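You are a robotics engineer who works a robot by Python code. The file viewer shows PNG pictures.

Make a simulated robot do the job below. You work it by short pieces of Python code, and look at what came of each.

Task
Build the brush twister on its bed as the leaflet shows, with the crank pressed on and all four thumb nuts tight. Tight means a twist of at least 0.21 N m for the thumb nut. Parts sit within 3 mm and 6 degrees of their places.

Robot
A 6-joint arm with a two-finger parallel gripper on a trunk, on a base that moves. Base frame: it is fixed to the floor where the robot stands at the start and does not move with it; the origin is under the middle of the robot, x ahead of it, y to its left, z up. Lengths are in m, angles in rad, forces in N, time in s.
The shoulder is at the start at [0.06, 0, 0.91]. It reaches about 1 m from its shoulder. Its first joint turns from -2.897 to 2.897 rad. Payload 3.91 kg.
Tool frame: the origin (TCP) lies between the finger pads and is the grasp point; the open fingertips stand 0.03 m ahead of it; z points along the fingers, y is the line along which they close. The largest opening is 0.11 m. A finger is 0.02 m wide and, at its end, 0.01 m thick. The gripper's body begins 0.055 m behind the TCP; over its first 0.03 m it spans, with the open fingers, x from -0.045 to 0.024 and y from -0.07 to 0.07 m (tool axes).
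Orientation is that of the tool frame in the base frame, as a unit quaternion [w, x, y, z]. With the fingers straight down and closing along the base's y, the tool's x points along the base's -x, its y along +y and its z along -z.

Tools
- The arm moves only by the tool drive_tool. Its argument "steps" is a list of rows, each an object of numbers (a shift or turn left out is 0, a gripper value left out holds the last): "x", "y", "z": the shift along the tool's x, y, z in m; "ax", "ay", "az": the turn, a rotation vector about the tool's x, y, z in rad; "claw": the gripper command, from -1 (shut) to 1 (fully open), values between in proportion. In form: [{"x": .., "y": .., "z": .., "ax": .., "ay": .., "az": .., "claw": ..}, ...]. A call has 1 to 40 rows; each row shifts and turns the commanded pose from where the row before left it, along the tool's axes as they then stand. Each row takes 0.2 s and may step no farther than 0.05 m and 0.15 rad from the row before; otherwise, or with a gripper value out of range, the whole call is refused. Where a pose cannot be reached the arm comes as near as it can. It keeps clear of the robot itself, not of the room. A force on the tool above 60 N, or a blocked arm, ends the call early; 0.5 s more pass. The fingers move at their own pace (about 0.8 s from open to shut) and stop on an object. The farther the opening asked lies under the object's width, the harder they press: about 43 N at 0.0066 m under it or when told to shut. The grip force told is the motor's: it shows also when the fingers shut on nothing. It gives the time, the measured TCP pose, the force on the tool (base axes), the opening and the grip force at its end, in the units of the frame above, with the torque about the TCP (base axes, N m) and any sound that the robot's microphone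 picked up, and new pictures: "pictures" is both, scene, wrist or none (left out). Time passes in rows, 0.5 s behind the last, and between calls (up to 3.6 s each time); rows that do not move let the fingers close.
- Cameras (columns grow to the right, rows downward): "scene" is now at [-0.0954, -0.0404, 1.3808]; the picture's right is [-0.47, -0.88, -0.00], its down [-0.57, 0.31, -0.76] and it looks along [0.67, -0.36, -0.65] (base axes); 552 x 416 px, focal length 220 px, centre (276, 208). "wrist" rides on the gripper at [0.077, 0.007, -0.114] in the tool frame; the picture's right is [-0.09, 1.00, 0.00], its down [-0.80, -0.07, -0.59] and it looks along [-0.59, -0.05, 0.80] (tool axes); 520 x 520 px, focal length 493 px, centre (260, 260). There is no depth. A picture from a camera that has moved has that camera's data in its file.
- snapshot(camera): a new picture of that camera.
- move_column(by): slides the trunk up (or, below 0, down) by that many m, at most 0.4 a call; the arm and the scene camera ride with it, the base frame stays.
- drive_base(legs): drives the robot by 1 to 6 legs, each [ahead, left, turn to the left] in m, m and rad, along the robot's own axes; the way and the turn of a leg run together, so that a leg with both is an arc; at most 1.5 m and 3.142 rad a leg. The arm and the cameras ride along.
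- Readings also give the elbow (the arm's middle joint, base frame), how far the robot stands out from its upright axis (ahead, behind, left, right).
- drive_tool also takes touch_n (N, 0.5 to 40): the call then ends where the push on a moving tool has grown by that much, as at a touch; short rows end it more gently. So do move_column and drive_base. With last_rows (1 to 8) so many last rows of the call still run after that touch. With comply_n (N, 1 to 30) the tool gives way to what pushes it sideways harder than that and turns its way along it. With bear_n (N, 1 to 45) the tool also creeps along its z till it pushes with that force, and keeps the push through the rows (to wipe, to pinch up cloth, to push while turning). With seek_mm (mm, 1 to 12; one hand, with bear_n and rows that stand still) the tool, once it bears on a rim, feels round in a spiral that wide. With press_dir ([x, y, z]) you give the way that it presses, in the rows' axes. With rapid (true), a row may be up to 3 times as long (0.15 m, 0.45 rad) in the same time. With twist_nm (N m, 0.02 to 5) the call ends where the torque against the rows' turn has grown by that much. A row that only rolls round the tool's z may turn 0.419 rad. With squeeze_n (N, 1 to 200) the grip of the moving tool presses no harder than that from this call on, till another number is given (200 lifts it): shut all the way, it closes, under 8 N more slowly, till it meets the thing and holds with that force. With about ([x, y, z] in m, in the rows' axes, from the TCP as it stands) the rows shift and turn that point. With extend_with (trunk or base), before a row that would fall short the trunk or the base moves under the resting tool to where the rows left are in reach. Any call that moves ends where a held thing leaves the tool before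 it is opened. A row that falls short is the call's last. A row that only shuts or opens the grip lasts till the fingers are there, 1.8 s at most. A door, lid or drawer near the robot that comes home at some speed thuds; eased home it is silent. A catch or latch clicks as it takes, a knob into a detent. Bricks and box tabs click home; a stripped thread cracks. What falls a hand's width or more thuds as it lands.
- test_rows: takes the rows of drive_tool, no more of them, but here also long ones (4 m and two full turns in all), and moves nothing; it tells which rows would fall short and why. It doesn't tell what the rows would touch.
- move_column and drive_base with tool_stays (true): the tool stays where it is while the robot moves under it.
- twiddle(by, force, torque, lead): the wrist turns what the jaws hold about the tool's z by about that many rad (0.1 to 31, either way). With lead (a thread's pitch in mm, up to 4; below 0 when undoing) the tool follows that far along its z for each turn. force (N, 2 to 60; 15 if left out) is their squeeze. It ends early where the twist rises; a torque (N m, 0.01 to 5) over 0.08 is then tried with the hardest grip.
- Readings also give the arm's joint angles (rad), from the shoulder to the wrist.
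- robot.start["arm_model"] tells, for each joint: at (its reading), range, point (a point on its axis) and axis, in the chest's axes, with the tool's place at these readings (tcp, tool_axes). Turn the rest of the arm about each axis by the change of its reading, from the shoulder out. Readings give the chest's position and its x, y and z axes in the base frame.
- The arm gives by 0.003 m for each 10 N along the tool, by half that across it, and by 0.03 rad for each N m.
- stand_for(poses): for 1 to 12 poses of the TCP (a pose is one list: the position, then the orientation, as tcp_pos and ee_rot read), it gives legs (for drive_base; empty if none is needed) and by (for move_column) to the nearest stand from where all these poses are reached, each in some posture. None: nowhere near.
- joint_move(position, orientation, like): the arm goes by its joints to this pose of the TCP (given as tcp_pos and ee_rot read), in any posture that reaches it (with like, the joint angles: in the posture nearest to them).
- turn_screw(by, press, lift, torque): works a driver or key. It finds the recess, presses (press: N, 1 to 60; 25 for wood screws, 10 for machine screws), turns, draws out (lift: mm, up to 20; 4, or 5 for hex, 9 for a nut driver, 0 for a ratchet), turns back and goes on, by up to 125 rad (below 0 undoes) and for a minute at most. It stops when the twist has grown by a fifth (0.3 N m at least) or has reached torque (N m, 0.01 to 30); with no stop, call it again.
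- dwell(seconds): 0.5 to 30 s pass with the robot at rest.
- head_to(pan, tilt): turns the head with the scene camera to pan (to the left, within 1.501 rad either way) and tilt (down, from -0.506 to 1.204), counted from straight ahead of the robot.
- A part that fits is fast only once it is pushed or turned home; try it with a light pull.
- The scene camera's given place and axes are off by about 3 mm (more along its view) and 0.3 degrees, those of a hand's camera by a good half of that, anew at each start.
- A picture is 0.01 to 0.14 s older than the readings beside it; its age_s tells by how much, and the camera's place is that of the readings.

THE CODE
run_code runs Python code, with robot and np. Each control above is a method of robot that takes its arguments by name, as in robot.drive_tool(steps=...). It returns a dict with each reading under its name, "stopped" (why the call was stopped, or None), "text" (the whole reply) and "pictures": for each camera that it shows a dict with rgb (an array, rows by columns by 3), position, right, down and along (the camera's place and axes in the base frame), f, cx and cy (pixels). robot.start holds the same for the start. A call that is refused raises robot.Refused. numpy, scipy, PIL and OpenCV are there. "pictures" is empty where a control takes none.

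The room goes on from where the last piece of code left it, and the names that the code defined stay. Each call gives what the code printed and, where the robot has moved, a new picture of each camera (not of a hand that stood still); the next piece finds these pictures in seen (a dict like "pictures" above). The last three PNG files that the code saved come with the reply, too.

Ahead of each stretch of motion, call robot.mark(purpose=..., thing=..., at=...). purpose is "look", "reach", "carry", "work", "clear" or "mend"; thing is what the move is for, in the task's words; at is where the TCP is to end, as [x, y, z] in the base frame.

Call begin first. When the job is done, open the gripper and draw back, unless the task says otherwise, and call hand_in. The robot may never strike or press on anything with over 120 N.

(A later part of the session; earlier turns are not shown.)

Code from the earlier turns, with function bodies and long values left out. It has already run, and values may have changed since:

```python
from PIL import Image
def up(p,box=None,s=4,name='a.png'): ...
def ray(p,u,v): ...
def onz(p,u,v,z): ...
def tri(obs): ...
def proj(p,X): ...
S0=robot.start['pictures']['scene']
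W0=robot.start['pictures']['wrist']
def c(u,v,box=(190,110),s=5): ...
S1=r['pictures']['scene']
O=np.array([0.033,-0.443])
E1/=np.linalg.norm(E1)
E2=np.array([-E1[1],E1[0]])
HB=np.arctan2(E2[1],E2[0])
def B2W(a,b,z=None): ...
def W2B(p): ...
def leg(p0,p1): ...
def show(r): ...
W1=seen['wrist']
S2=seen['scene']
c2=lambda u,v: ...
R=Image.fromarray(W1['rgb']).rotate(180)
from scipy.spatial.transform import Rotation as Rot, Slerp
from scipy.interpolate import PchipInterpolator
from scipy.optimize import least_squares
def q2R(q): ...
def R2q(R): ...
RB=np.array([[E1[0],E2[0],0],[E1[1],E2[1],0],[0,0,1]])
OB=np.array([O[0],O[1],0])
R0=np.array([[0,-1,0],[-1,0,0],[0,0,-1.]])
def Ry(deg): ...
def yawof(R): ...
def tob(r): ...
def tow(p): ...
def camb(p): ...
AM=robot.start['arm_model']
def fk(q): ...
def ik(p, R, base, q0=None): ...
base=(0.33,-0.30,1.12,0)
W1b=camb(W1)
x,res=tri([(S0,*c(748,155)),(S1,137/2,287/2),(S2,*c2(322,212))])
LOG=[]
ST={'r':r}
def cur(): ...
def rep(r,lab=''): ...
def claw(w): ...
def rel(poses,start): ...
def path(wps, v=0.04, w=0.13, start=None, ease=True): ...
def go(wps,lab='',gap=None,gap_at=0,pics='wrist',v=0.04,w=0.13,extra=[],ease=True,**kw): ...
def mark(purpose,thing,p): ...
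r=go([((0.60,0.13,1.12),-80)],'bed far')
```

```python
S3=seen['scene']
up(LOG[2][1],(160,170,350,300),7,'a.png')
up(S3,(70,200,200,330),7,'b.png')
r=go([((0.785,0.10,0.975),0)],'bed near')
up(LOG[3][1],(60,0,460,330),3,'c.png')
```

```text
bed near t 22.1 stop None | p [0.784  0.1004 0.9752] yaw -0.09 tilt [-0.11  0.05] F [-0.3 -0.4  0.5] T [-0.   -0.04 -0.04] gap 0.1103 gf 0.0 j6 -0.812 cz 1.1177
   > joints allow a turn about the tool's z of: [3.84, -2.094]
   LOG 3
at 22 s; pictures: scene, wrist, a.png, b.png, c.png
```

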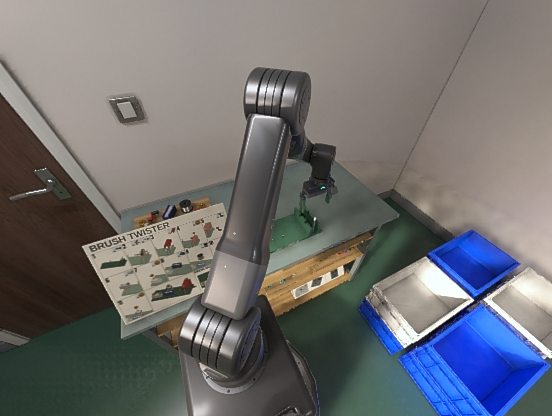

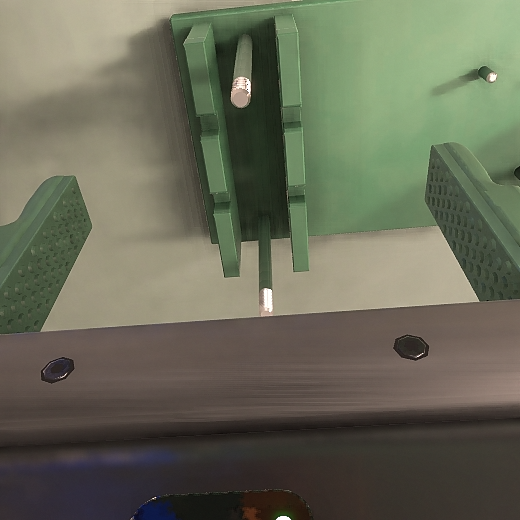

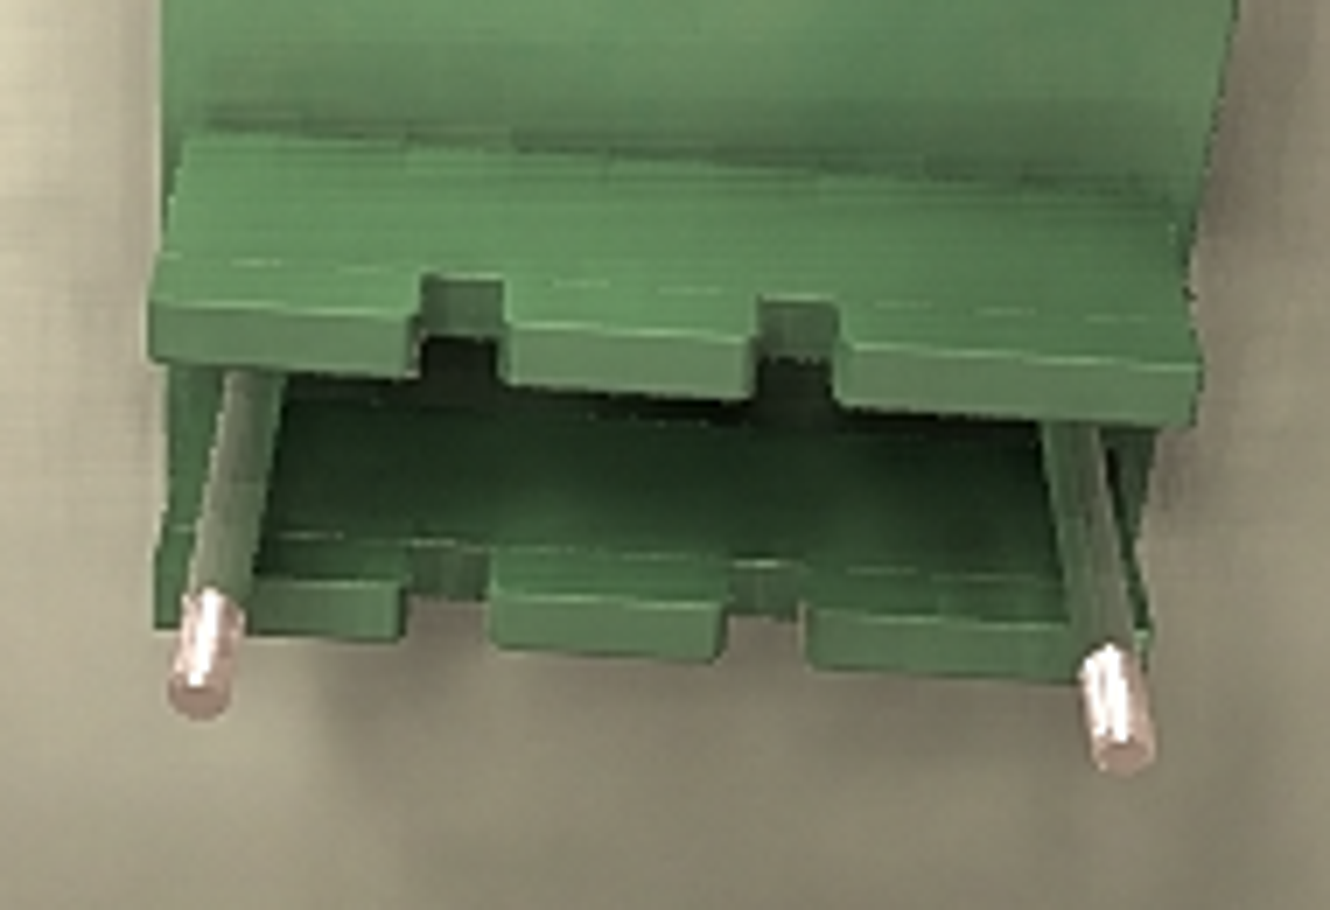

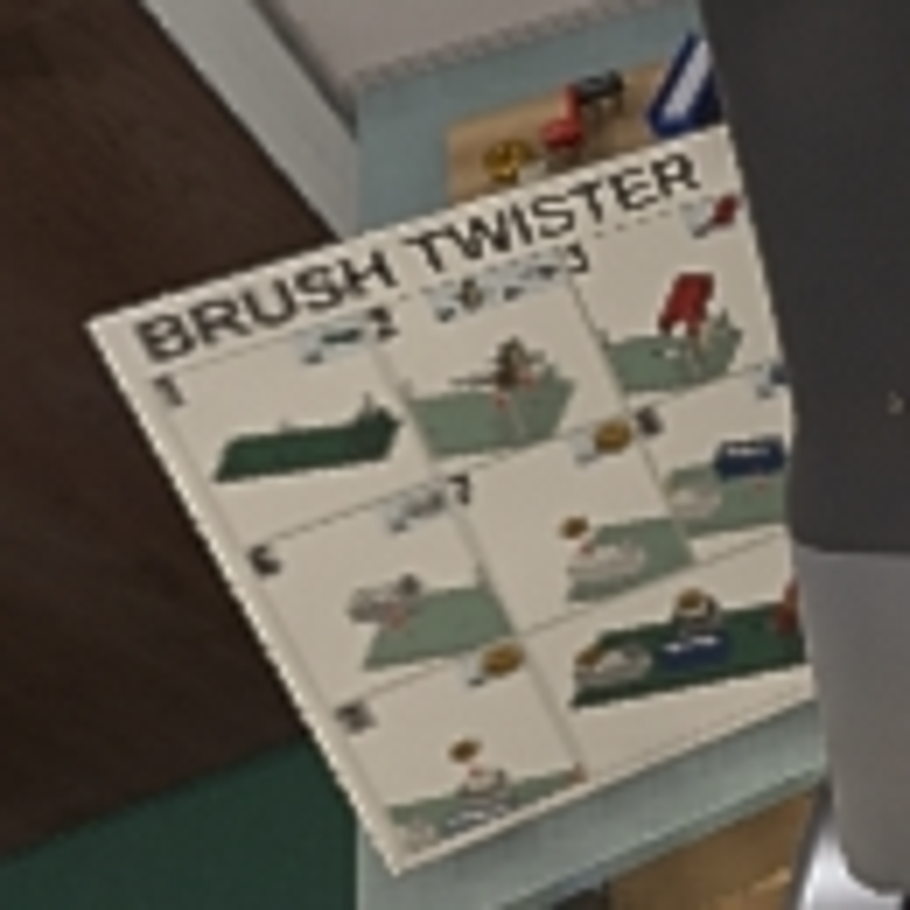

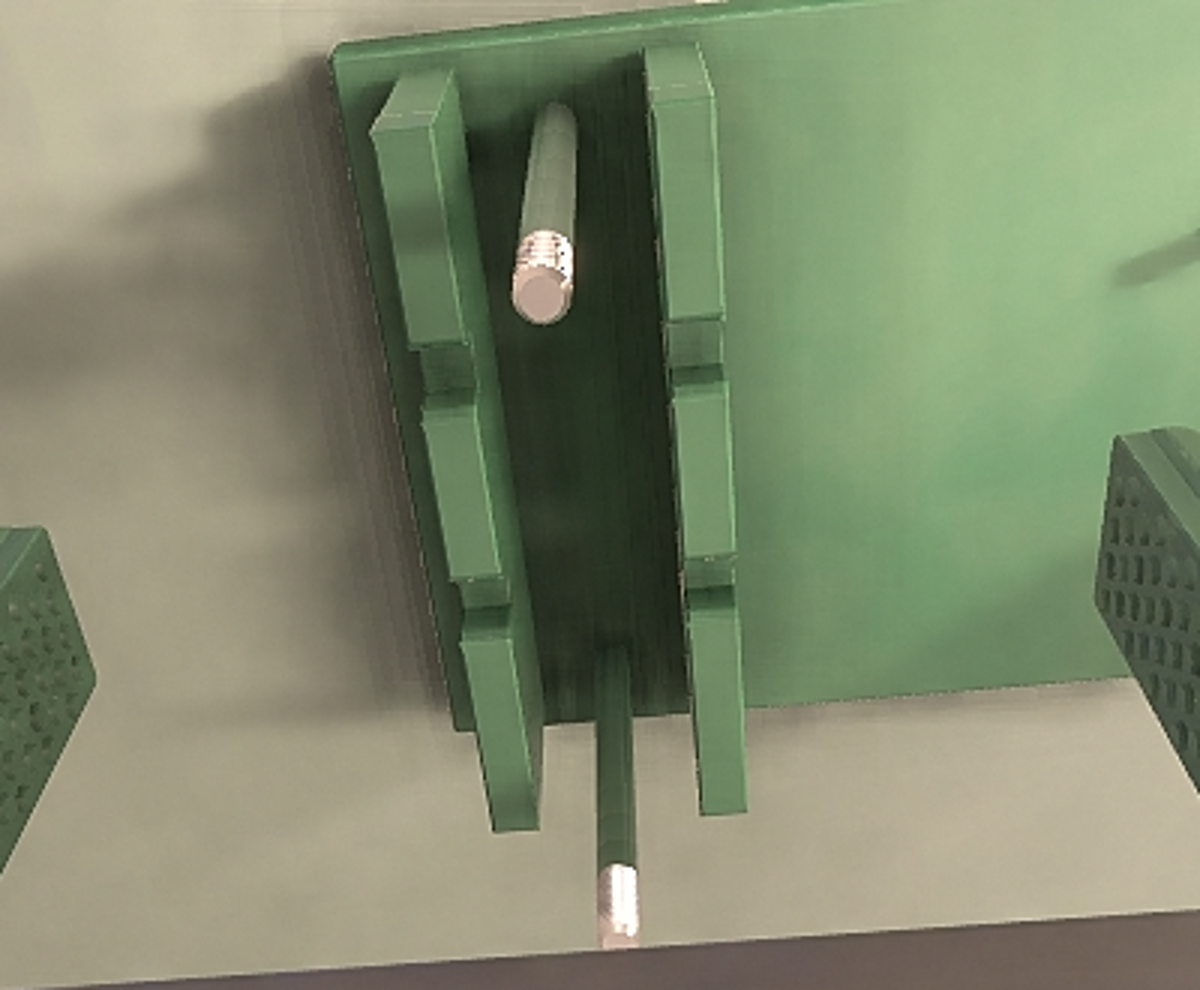

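```python
a=lambda u,v:(2,160+u/7,170+v/7); b=lambda u,v:(3,60+u/3,v/3)
OBS={
'A0l':[a(150,300),b(716,96)],'A0h':[a(150,358),b(654,101)],
'A1l':[a(416,316),b(722,318)],'A1h':[a(412,378),b(665,320)],
'A2l':[a(508,322),b(727,381)],'A2h':[a(500,384),b(673,386)],
'A3l':[a(755,338),b(735,555)],'A3h':[a(749,402),b(683,557)],
'A4l':[a(840,343),b(739,607)],'A4h':[a(833,406),b(690,609)],
'A5l':[a(1201,365),b(747,812)],'A5h':[a(1193,427),b(701,814)],
'B0h':[a(155,629),b(371,130)],
'B1l':[a(406,584),b(466,342)],'B1h':[a(402,641),b(408,346)],
'B2l':[a(493,593),b(476,404)],'B2h':[a(490,648),b(422,409)],
'B3l':[a(724,603),b(502,576)],'B3h':[a(718,662),b(449,580)],
'B4l':[a(808,610),b(511,637)],'B4h':[a(806,668),b(462,641)],
'studF':[a(199,695),b(541,297)],'studB':[a(1123,752),b(620,945)],
'pin2':[(2,232.5,85.5),(3,492.5,78)]}
CAL=np.zeros(6)
def cam(i,cal=None):
    cal=CAL if cal is None else cal
    lab,p,t,R=LOG[i];q=dict(p)
    q['position']=p['position']+R@cal[:3]
    dR=Rot.from_rotvec(R@cal[3:]).as_matrix()
    for k in('right','down','along'): q[k]=dR@p[k]
    return q
def T(obs,cal=None): return tri([(cam(i,cal),u,v) for i,u,v in obs])
for k,o in OBS.items(): print(k,*T(o))
for i in range(4):
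    lab,p,t,R=LOG[i];print(R.T@(p['position']-t),R.T@p['along'],R.T@p['right'])
```

```text
A0l [0.7647 0.0738 0.8415] [0.0004 0.0004]
A0h [0.7743 0.0737 0.8407] [0.0005 0.0005]
A1l [0.765  0.109  0.8403] [0.0006 0.0006]
A1h [0.7747 0.1087 0.8402] [0.0004 0.0004]
A2l [0.7647 0.1208 0.8399] [0.0001 0.0001]
A2h [0.7741 0.1204 0.8408] [0.0002 0.0002]
A3l [0.7643 0.1541 0.8406] [0.0005 0.0005]
A3h [0.7743 0.154  0.8405] [0.0002 0.0002]
A4l [0.764  0.1654 0.8406] [0.0004 0.0004]
A4h [0.7736 0.1653 0.8408] [0. 0.]
A5l [0.7636 0.2145 0.8408] [0.001 0.001]
A5h [0.7735 0.215  0.8403] [0.0006 0.0006]
B0h [0.819  0.0741 0.8412] [0.0004 0.0004]
B1l [0.8089 0.1093 0.8404] [0.0005 0.0005]
B1h [0.8189 0.1091 0.8404] [0.0005 0.0005]
B2l [0.8091 0.121  0.8402] [0. 0.]
B2h [0.8187 0.1211 0.8403] [0.0001 0.0001]
B3l [0.8083 0.1542 0.8409] [0.0008 0.0008]
B3h [0.8184 0.1542 0.8411] [0.0007 0.0007]
B4l [0.8078 0.1663 0.8424] [0.0012 0.0012]
B4h [0.8176 0.1668 0.8424] [0.0008 0.0008]
studF [0.7917 0.0861 0.8912] [0.0008 0.0008]
studB [0.7903 0.2028 0.8923] [0.0009 0.0009]
pin2 [0.6554 0.1139 0.8069] [0.0009 0.0009]
[ 0.0748  0.0072 -0.1147] [-0.5922 -0.0514  0.8042] [-0.0875  0.9962 -0.0008]
[ 0.0766  0.0044 -0.1143] [-0.5902 -0.054   0.8055] [-0.0893  0.996   0.0013]
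[ 0.0762  0.0066 -0.1152] [-0.5922 -0.0511  0.8041] [-0.0862  0.9963 -0.0001]
[ 0.0779  0.0053 -0.1144] [-0.5902 -0.0508  0.8056] [-0.0864  0.9962 -0.0006]
at 22 s; pictures: none, as the robot has not moved
```

```python
ST['cmd']=(np.array([0.7845,0.1002,0.975]),Ry(0))
def cur(): return ST['cmd'] if ST.get('cmd') is not None else tob(ST['r'])
def go(wps,lab='',gap=None,gap_at=0,pics='wrist',v=0.04,w=0.13,extra=[],ease=True,**kw):
    rows,poses=path(wps,v,w,ease=ease)
    if gap is not None: rows[min(int(gap_at*len(rows)),len(rows)-1)]['claw']=claw(gap)
    rows+=extra
    ST['yaw']=wps[-1][1]
    while len(rows)>40:
        r=robot.drive_tool(steps=rows[:40],**kw);rows=rows[40:]
        if r['stopped']: ST['cmd']=None; return rep(r,lab)
    r=robot.drive_tool(steps=rows,pictures=pics,**kw)
    ST['cmd']=None if (r['stopped'] or any(k in kw for k in('bear_n','comply_n'))) else poses[-1]
    rep(r,lab)
    if r['pictures'] and 'wrist' in r['pictures']:
        p,R=poses[-1];cp=LOG[-1][1]
        print('   meas-cmd',(tob(r)[0]-p)*1000,'cam in cmd tool',R.T@(cp['position']-p)*1000,R.T@cp['along'],R.T@cp['right'])
    return r
mark('reach','big gear shaft',(0.147,0.393,0.875))
r=go([((0.62,0.27,1.08),0),((0.42,0.29,1.11),0),((0.24,0.27,1.11),0)],'tray far')
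up(LOG[-1][1],(0,0,520,340),3,'a.png')
```

```text
tray far t 26.8 stop None | p [0.2393 0.2692 1.11  ] yaw -0.09 tilt [-0.15 -0.06] F [-0.4 -0.4  0.9] T [ 0.01 -0.02  0.02] gap 0.1103 gf 0.0 j6 0.305 cz 1.1181
   > joints allow a turn about the tool's z of: [2.618, -3.316]
   LOG 4
   meas-cmd [-0.6746 -0.8069  0.    ] cam in cmd tool [  77.2518    6.0622 -114.4   ] [-0.5892 -0.0526  0.8062] [-0.0901  0.9959 -0.0009]
at 27 s; pictures: scene, wrist, a.png
```

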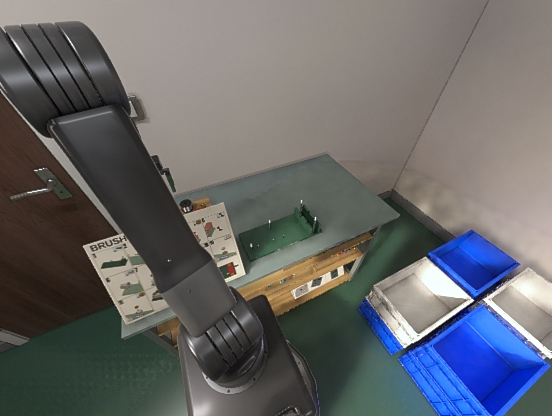

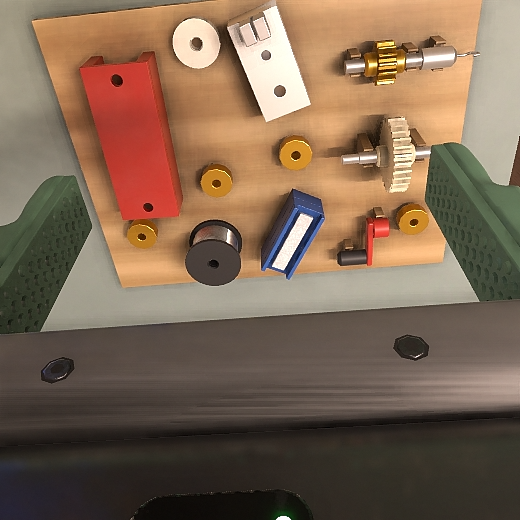

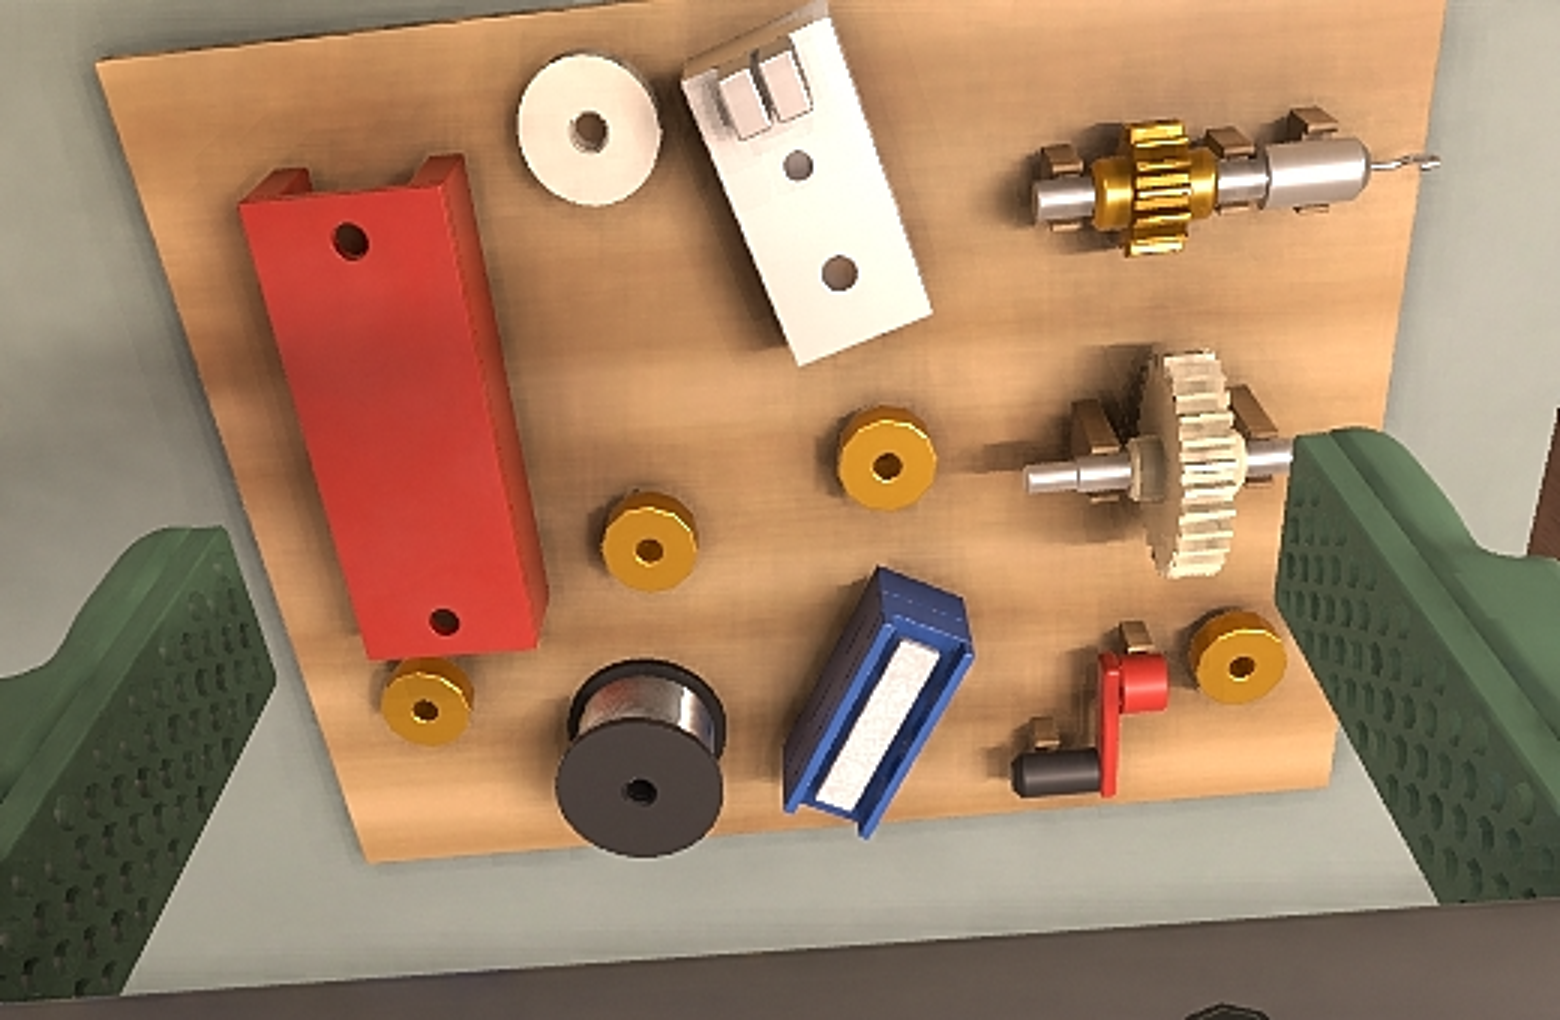

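```python
f=lambda u,v:(4,u/3,v/3); g=lambda u,v:(0,u/2,v/2)
print('nut1',*T([f(1241,666),g(295,304)]))
print('tray c',*T([f(1328,787),g(497,300)]))
for n,uv in dict(nut1=(1241,666),nut2=(887,465),nut3=(650,550),nut4=(425,709),washer=(589,130)).items(): print(n,onz(cam(4),uv[0]/3,uv[1]/3,0.803))
for z in(0.82,0.83,0.84):
    print(z,'gear end',onz(cam(4),1027/3,479/3,z),'hub',onz(cam(4),1140/3,470/3,z),onz(cam(4),1290/3,458/3,z),'short end W0',onz(cam(0),73/2,188/2,z))
mark('reach','big gear shaft',(0.135,0.385,0.875))
r=go([((0.17,0.34,1.04),0),((0.135,0.385,0.96),0)],'gear above',gap=0.06)
up(LOG[-1][1],(0,0,520,340),3,'a.png')
```

```text
nut1 [0.1042 0.4656 0.8057] [0.0002 0.0002]
tray c [0.0613 0.5327 0.7871] [0.0011 0.0011]
nut1 [0.1035 0.4676 0.803 ]
nut2 [0.2181 0.3847 0.803 ]
nut3 [0.2944 0.4068 0.803 ]
nut4 [0.3795 0.4598 0.803 ]
washer [0.2929 0.2814 0.803 ]
0.82 gear end [0.1778 0.3851 0.82  ] hub [0.1447 0.3853 0.82  ] [0.1011 0.3854 0.82  ] short end W0 [0.1069 0.3806 0.82  ]
0.83 gear end [0.1792 0.3804 0.83  ] hub [0.1469 0.3805 0.83  ] [0.1044 0.3807 0.83  ] short end W0 [0.1016 0.3822 0.83  ]
0.84 gear end [0.1805 0.3756 0.84  ] hub [0.1491 0.3757 0.84  ] [0.1077 0.3759 0.84  ] short end W0 [0.0963 0.3837 0.84  ]
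gear above t 29.0 stop None | p [0.1334 0.3848 0.9603] yaw -0.20 tilt [-0.51 -0.03] F [-0.2 -0.1  1. ] T [ 0.02  0.06 -0.01] gap 0.0599 gf 0.1 j6 0.408 cz 1.1191
   > joints allow a turn about the tool's z of: [2.618, -3.316]
   LOG 5
   meas-cmd [-1.5718 -0.1554  0.3   ] cam in cmd tool [  74.6301    8.8055 -114.1   ] [-0.5872 -0.056   0.8074] [-0.0919  0.9958  0.0023]
at 29 s; pictures: scene, wrist, a.png
```

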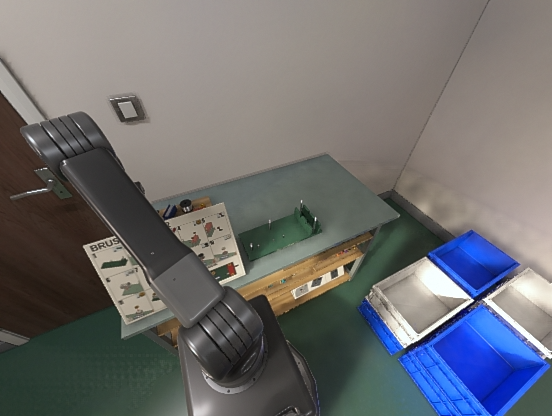

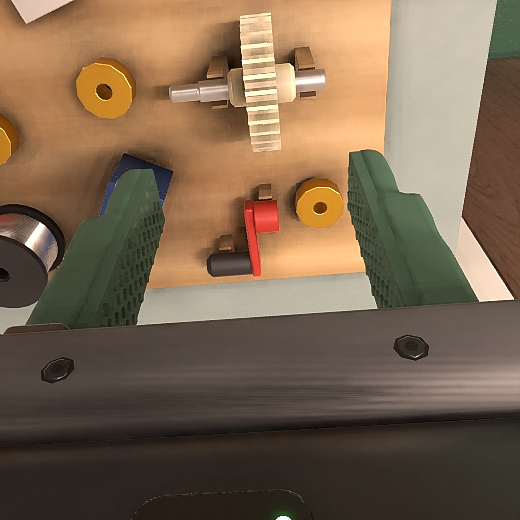

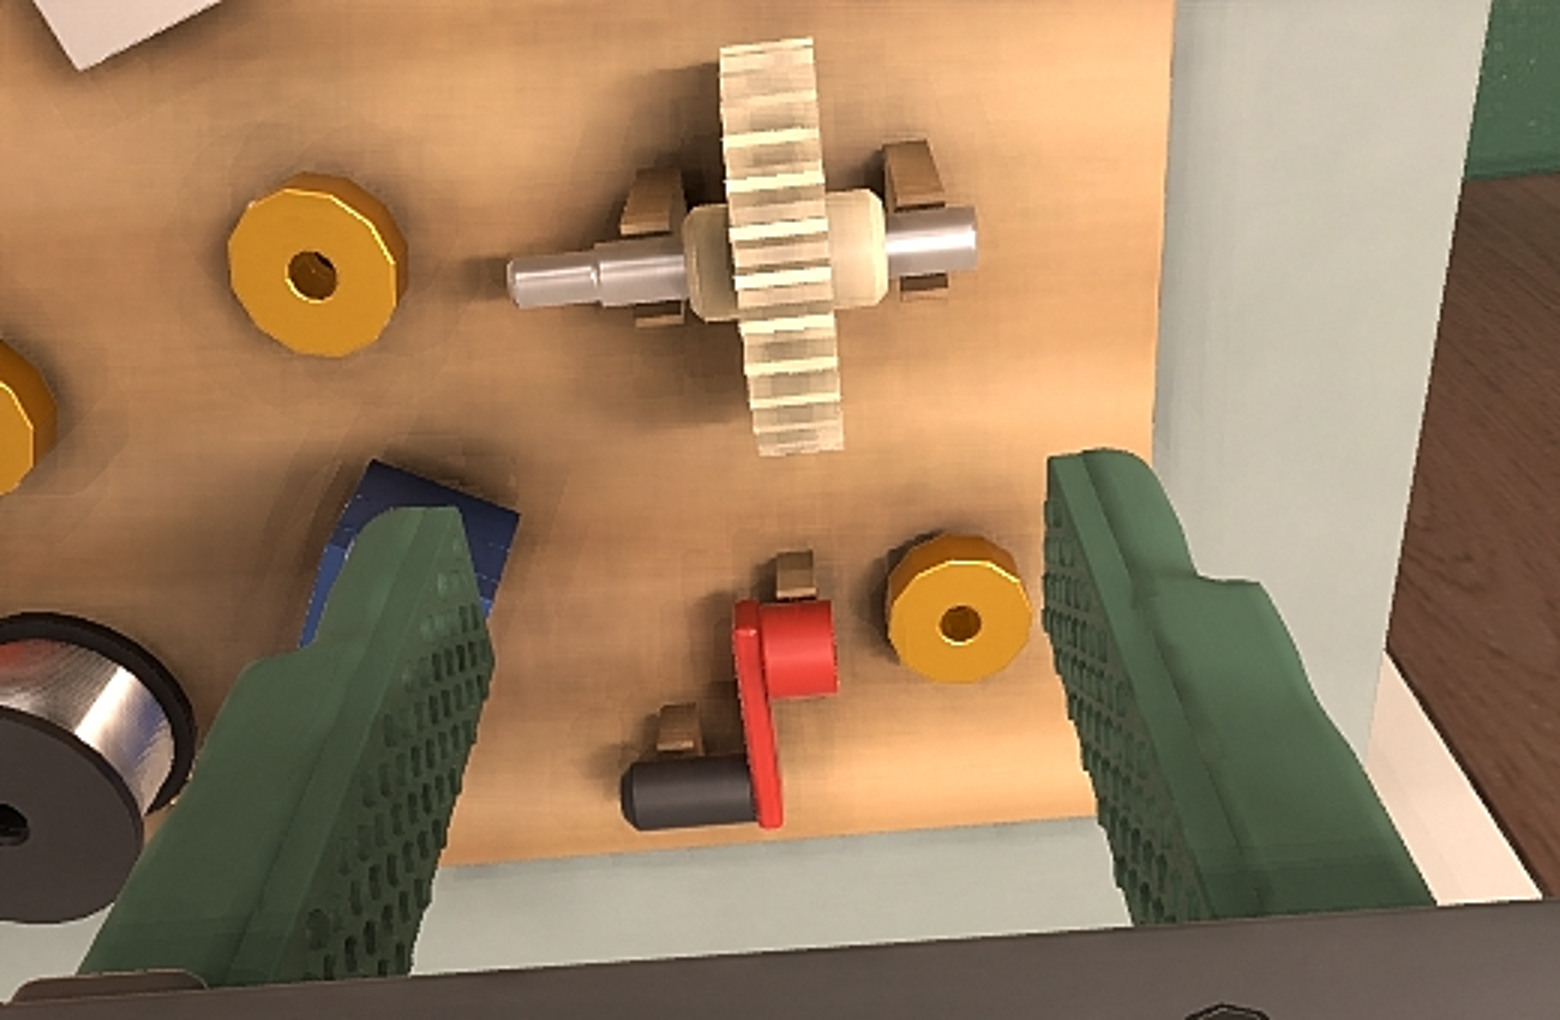

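```python
h=lambda u,v:(5,u/3,v/3)
for i in (4,5):
    lab,p,t,R=LOG[i];print(R.T@(p['position']-t),R.T@p['along'],R.T@p['right'])
print('nut1',*T([f(1241,666),g(295,304),h(960,625)]))
print('nut2',*T([f(887,465),h(312,276)]))
print('block c',*T([f(800,366),h(83,71)]))
print('gear end',*T([f(1027,479),h(509,284)]))
print('gear step',*T([f(1079,474),h(597,275)]))
print('short end',*T([g(73,188),h(975,237)]))
print('blue c',*T([f(880,567),h(373,460)]),*T([f(964,598),h(520,515)]))
up(LOG[5][1],(160,0,340,160),7,'a.png')
up(LOG[4][1],(330,100,450,200),10,'b.png')
up(LOG[0][1],(0,60,200,260),6,'c.png')
```

```text
[ 0.0768  0.0051 -0.1142] [-0.5914 -0.0509  0.8047] [-0.0886  0.996  -0.0022]
[ 0.0755  0.0069 -0.1131] [-0.5946 -0.0536  0.8021] [-0.0885  0.9961  0.001 ]
nut1 [0.104  0.4662 0.807 ] [0.0011 0.0009 0.0018]
nut2 [0.2185 0.3854 0.8039] [0.0011 0.0011]
block c [0.2421 0.3472 0.8157] [0.0008 0.0008]
gear end [0.1788 0.3839 0.8247] [0.0011 0.0011]
gear step [0.1638 0.3837 0.8248] [0.0011 0.0011]
short end [0.1017 0.3824 0.8302] [0.0003 0.0003]
blue c [0.2218 0.4279 0.789 ] [0.0008 0.0008] [0.1942 0.4432 0.7877] [0.0011 0.0011]
at 29 s; pictures: a.png, b.png, c.png
```

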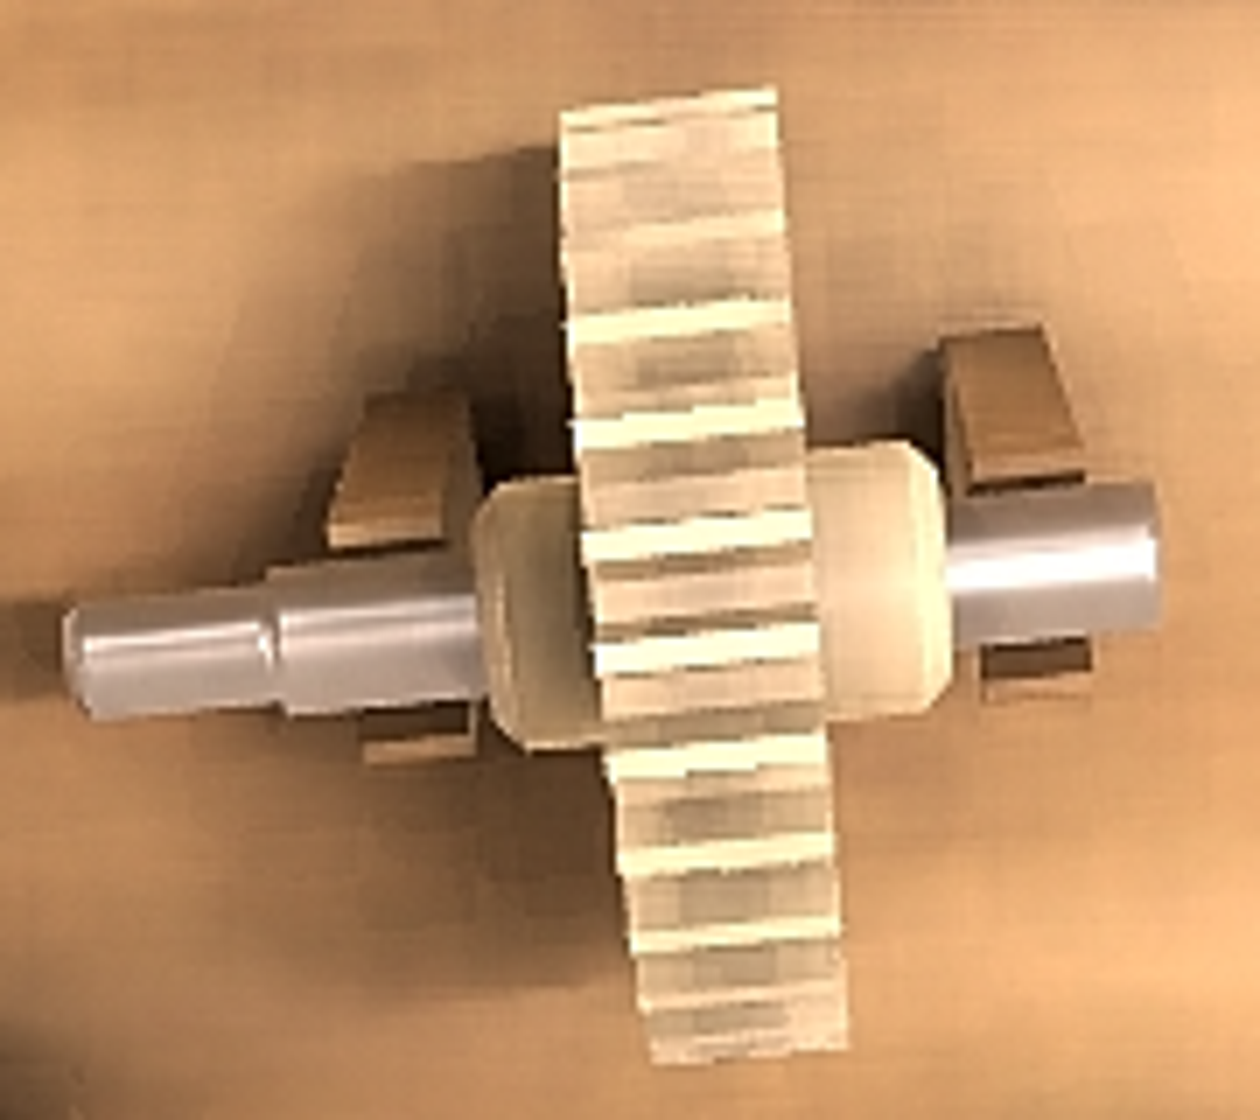

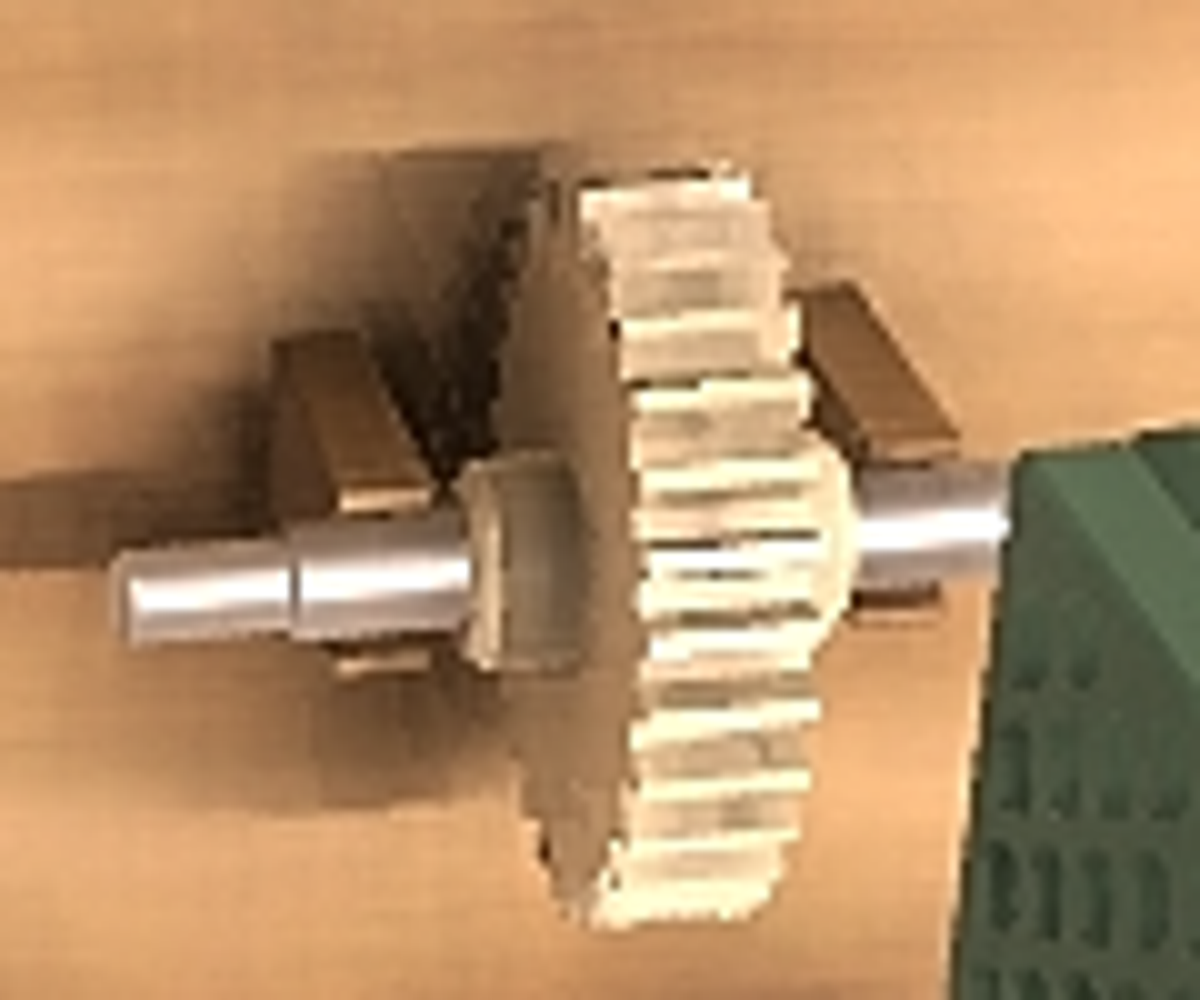

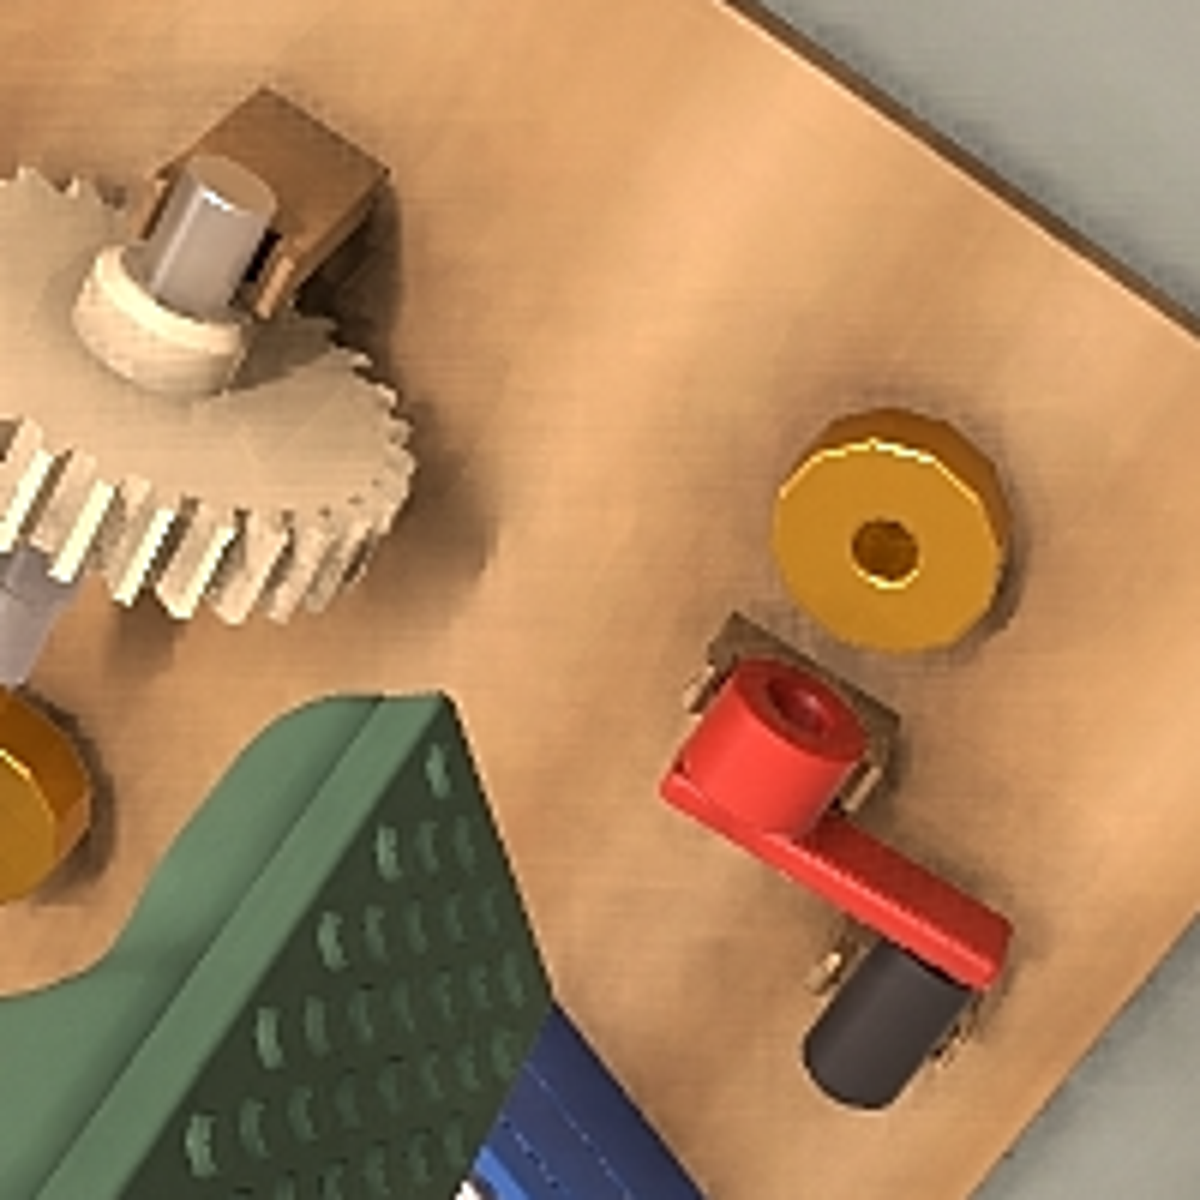

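```python
def camtool():
    P=np.mean([R.T@(p['position']-t) for _,p,t,R in LOG],0)
    M=np.mean([R.T@np.array([p['right'],p['down'],p['along']]).T for _,p,t,R in LOG],0)
    U,_,Vt=np.linalg.svd(M);M=U@Vt
    return dict(position=P,right=M[:,0],down=M[:,1],along=M[:,2],f=LOG[0][1]['f'],cx=260,cy=260)
CT=camtool();print(CT)
for uv in [(75,176),(431.5,146),(153,169),(349.5,152),(91.5,226),(425,201),(165,220),(347.5,205)]:
    print(uv,onz(CT,*uv,0.03)*1000)
k=lambda u,v:(160+u/7,v/7)
for z in (0.826,0.83):
  print(z,[onz(cam(5),*k(*uv),z) for uv in [(65,660),(275,643),(480,618),(715,595),(948,576),(1158,558)]])
print(onz(cam(5),*k(668,100),0.835),onz(cam(5),*k(750,1057),0.845))
up(LOG[5][1],(100,130,420,260),5,'a.png')
```

```text
{'position': array([ 0.0763,  0.0059, -0.1143]), 'right': array([-0.0877,  0.9961, -0.0002]), 'down': array([-0.8013, -0.0707, -0.5941]), 'along': array([-0.5918, -0.052 ,  0.8044]), 'f': 492.6, 'cx': 260, 'cy': 260}
(75, 176) [  9.0304 -60.0461  30.    ]
(431.5, 146) [ 9.351 53.598 30.   ]
(153, 169) [  9.2534 -34.3823  30.    ]
(349.5, 152) [ 9.5835 28.2292 30.    ]
(91.5, 226) [-10.1516 -60.2812  30.    ]
(425, 201) [-10.277   53.7429  30.    ]
(165, 220) [ -9.9851 -34.4215  30.    ]
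(347.5, 205) [-9.5439 27.9362 30.    ]
0.826 [array([0.1792, 0.3843, 0.826 ]), array([0.1641, 0.3845, 0.826 ]), array([0.1493, 0.3841, 0.826 ]), array([0.1325, 0.384 , 0.826 ]), array([0.116 , 0.3842, 0.826 ]), array([0.1013, 0.3843, 0.826 ])]
0.83 [array([0.1784, 0.3832, 0.83  ]), array([0.1634, 0.3833, 0.83  ]), array([0.1489, 0.3829, 0.83  ]), array([0.1324, 0.3828, 0.83  ]), array([0.1162, 0.383 , 0.83  ]), array([0.1017, 0.3831, 0.83  ])]
[0.1325 0.3506 0.835 ] [0.1324 0.4107 0.845 ]
at 29 s; pictures: a.png
```

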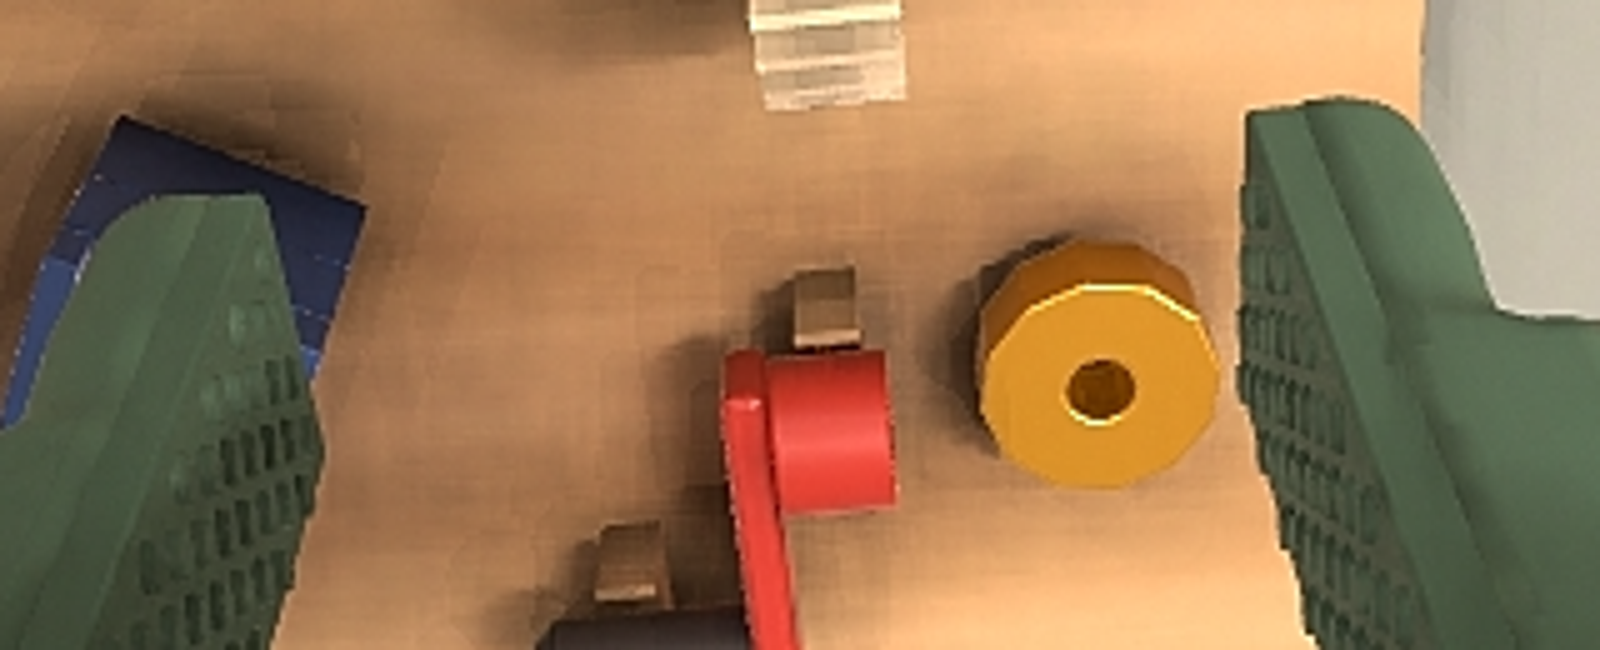

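```python
CT0=dict(CT)
def Mof(p): return np.array([p['right'],p['down'],p['along']]).T
def pose_est(i):
    # mean of the TCP reading and the pose that the camera data imply
    _,p,t,R=LOG[i]
    R2=Mof(p)@Mof(CT0).T;U,_,Vt=np.linalg.svd(R2);R2=U@Vt
    t2=p['position']-R2@CT0['position']
    Rm=Rot.from_matrix([R,R2]).mean().as_matrix()
    return (t+t2)/2,Rm
def mkcam(t,R,cal,rgb=None):
    M=R@Rot.from_rotvec(cal[3:]).as_matrix()@Mof(CT0)
    return dict(position=t+R@(CT0['position']+cal[:3]),right=M[:,0],down=M[:,1],along=M[:,2],f=CT0['f'],cx=260,cy=260,rgb=rgb)
OBS.update({'nut1':[f(1241,666),g(295,304),h(960,625)],'nut2':[f(887,465),h(312,276)],'blockc':[f(800,366),h(83,71)],
'gend':[f(1027,479),h(509,284)],'gstep':[f(1079,474),h(597,275)],'gshort':[g(73,188),h(975,237)],'blue1':[f(880,567),h(373,460)],'blue2':[f(964,598),h(520,515)],'trayc':[f(1328,787),g(497,300)]})
FING=[(.1103,1,-1,75,176),(.1103,1,1,431.5,146),(.0599,1,-1,152.6,168.8),(.0599,1,1,349.4,152.2),(.1103,-1,-1,91.5,226),(.1103,-1,1,425,201),(.0599,-1,-1,165,220),(.0599,-1,1,347.5,205)]
DP={}
def cam(i,cal=None):
    i=i%len(LOG);t,R=pose_est(i);d=DP.get(i,np.zeros(6))
    return mkcam(t+d[:3],Rot.from_rotvec(d[3:]).as_matrix()@R,CAL if cal is None else cal,LOG[i][1]['rgb'])
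def BA(verbose=True):
    global CAL,PTS,CT
    views=sorted({o[0] for v in OBS.values() for o in v});names=list(OBS);pe={i:pose_est(i) for i in views}
    x0=np.r_[CAL,0,0,0,np.zeros(6*len(views)),np.concatenate([T(OBS[n])[0] for n in names])]
    def res(x):
        cal=x[:6];ft=x[6:9];D=x[9:9+6*len(views)].reshape(-1,6);X=x[9+6*len(views):].reshape(-1,3)
        r=[cal[:3]/0.002,cal[3:]/0.003,ft/0.001,(D[:,:3]/0.0006).ravel(),(D[:,3:]/0.0015).ravel()]
        C={i:mkcam(pe[i][0]+d[:3],Rot.from_rotvec(d[3:]).as_matrix()@pe[i][1],cal) for i,d in zip(views,D)}
        for n,P in zip(names,X):
            for i,u,v in OBS[n]: r.append((proj(C[i],P)-[u,v])/0.6)
        c0=mkcam(np.zeros(3),np.eye(3),cal)
        for gp,sx,sy,u,v in FING: r.append((proj(c0,[sx*(0.01+ft[0]),sy*(gp/2+ft[1]),0.03+ft[2]])-[u,v])/0.7)
        return np.concatenate(r)
    s=least_squares(res,x0,x_scale=0.001,loss='soft_l1')
    CAL=s.x[:6];CT=mkcam(np.zeros(3),np.eye(3),CAL)
    for i,d in zip(views,s.x[9:9+6*len(views)].reshape(-1,6)): DP[i]=d
    PTS=dict(zip(names,s.x[9+6*len(views):].reshape(-1,3)))
    print('cal mm/mrad',CAL*1000,'finger',s.x[6:9]*1000,'cost',s.cost,len(s.fun))
    if verbose:
        for i in views: print(i,DP[i]*1000)
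        for n in names: print(n,PTS[n])
BA()
for z in (0.826,0.83):
  print(z,[onz(cam(5),*k(*uv),z) for uv in [(65,660),(715,595),(1158,558)]])
print(pose_est(5)[0],DP[5])
```

```text
cal mm/mrad [-0.8008  3.1232  1.8086 -0.5014 -0.2005  1.8124] finger [-0.5031  0.861  -0.3557] cost 21.863201417272613 189
0 [-0.0821 -0.037   0.1623  0.2569 -0.0434 -0.5822]
2 [-0.1068 -0.3632  0.0352 -0.387   0.2204 -1.1214]
3 [ 0.1068  0.3632 -0.0352  0.0877 -0.1648  0.5539]
4 [-0.1116  0.4228  0.1758  0.5334  0.3589  0.3811]
5 [ 0.2016 -0.36   -0.3873 -0.4432 -0.1923 -0.0612]
A0l [0.7618 0.0757 0.8433]
A0h [0.7713 0.0757 0.8425]
A1l [0.7622 0.1105 0.842 ]
A1h [0.7718 0.1101 0.8419]
A2l [0.7619 0.1219 0.8416]
A2h [0.7712 0.1216 0.8424]
A3l [0.7617 0.1551 0.8422]
A3h [0.7714 0.1549 0.8421]
A4l [0.7614 0.1663 0.8422]
A4h [0.7707 0.166  0.8423]
A5l [0.7613 0.215  0.8425]
A5h [0.771  0.2154 0.8419]
B0h [0.8154 0.0758 0.8431]
B1l [0.8056 0.1107 0.8422]
B1h [0.8155 0.1105 0.8422]
B2l [0.8056 0.122  0.8419]
B2h [0.8151 0.1221 0.8419]
B3l [0.8052 0.1552 0.8426]
B3h [0.8152 0.1551 0.8428]
B4l [0.8049 0.1673 0.8444]
B4h [0.8144 0.1676 0.8441]
studF [0.7886 0.0879 0.8924]
studB [0.7876 0.2034 0.8934]
pin2 [0.654  0.116  0.8086]
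nut1 [0.1014 0.467  0.806 ]
nut2 [0.215  0.3847 0.8061]
blockc [0.2383 0.3468 0.8176]
gend [0.1758 0.3831 0.8273]
gstep [0.161  0.3828 0.8278]
gshort [0.0993 0.383  0.827 ]
blue1 [0.2183 0.4266 0.791 ]
blue2 [0.1911 0.4418 0.7899]
trayc [0.0588 0.5335 0.7868]
0.826 [array([0.1762, 0.3833, 0.826 ]), array([0.1299, 0.3831, 0.826 ]), array([0.0988, 0.3835, 0.826 ])]
0.83 [array([0.1754, 0.3822, 0.83  ]), array([0.1298, 0.3819, 0.83  ]), array([0.0992, 0.3823, 0.83  ])]
[0.133  0.3854 0.9598] [ 0.0002 -0.0004 -0.0004 -0.0004 -0.0002 -0.0001]
at 29 s; pictures: none, as the robot has not moved
```

```python
def fuse(pred,K):
    t,R=pose_est(len(LOG)-1)
    if pred is None: return t,R
    p,Rp=pred
    return p+K*(t-p),Rot.from_rotvec(K*Rot.from_matrix(R@Rp.T).as_rotvec()).as_matrix()@Rp
def pstr(P):
    p,R=P;y=yawof(R);return '%s yaw %.2f tilt %s'%(np.round(p*1000,1),y,np.round(np.degrees(Rot.from_matrix(R@Ry(y).T).as_rotvec()[:2]),2))
def rep(r,lab='',pred=None,K=1):
    ST['r']=r; p,R=tob(r)
    pic=r['pictures'].get('wrist') if r['pictures'] else None
    if pic is None:
        pic=robot.snapshot(camera='wrist')['pictures']['wrist']
    LOG.append((lab,camb(pic),p,R))
    ST['cmd']=fuse(pred,K)
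    print('[%d]'%(len(LOG)-1),lab,'t',r['t'],'stop',r['stopped'],'| meas',pstr(pose_est(len(LOG)-1)),'| F',np.round(RB.T@np.array(r['force']),1),'T',np.round(RB.T@np.array(r['wrist_torque']),2),'gap',r['finger_gap'],'gf',r['gripper_force'],'j6',r['joint angles'][6],'cz',r['chest position'][2])
    if pred is not None: print('    aim',pstr(pred))
    for l in r['text'].split('\n'):
        if not any(l.startswith(k) for k in ('t:','tcp_pos','ee_rot','force:','wrist_torque','finger_gap','gripper_force','joint angles','elbow','trunk travel','robot x','stands out','chest','head pan','joints allow')): print('   >',l)
    return r
def go(wps,lab='',gap=None,gap_at=0,v=0.04,w=0.13,extra=[],ease=True,**kw):
    s=cur();rows,poses=path(wps,v,w,ease=ease)
    if gap is not None: rows[min(int(gap_at*len(rows)),len(rows)-1)]['claw']=claw(gap)
    rows+=extra
    ST['yaw']=wps[-1][1]
    while len(rows)>40:
        r=robot.drive_tool(steps=rows[:40],**kw);rows=rows[40:]
        if r['stopped']: return rep(r,lab)
    r=robot.drive_tool(steps=rows,pictures='wrist',**kw)
    free=not(r['stopped'] or any(k in kw for k in('bear_n','comply_n')))
    L=np.linalg.norm(poses[-1][0]-s[0])
    return rep(r,lab,poses[-1] if free else None,0.8 if L>0.1 else 0.5)
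def grip(w,lab='grip',**kw):
    s=cur();r=robot.drive_tool(steps=[{'claw':claw(w)}],pictures='wrist',**kw)
    return rep(r,lab,s,0.4)
ST['cmd']=(pose_est(5)[0]+DP[5][:3],pose_est(5)[1])
mark('reach','big gear shaft',(0.130,0.383,0.871))
r=go([((0.130,0.383,0.91),0),((0.130,0.383,0.871),0)],'gear down',gap=0.034,v=0.03)
up(cam(-1),(100,40,420,330),4,'a.png')
```

```text
[6] gear down t 30.4 stop None | meas [131.2 382.8 871.2] yaw 0.34 tilt [ 0.17 -0.03] | F [ 0.1 -0.4 -0.7] T [-0.01  0.    0.  ] gap 0.0338 gf 0.1 j6 0.405 cz 1.1191
    aim [130. 383. 871.] yaw 0.00 tilt [0. 0.]
at 30 s; pictures: scene, wrist, a.png
```

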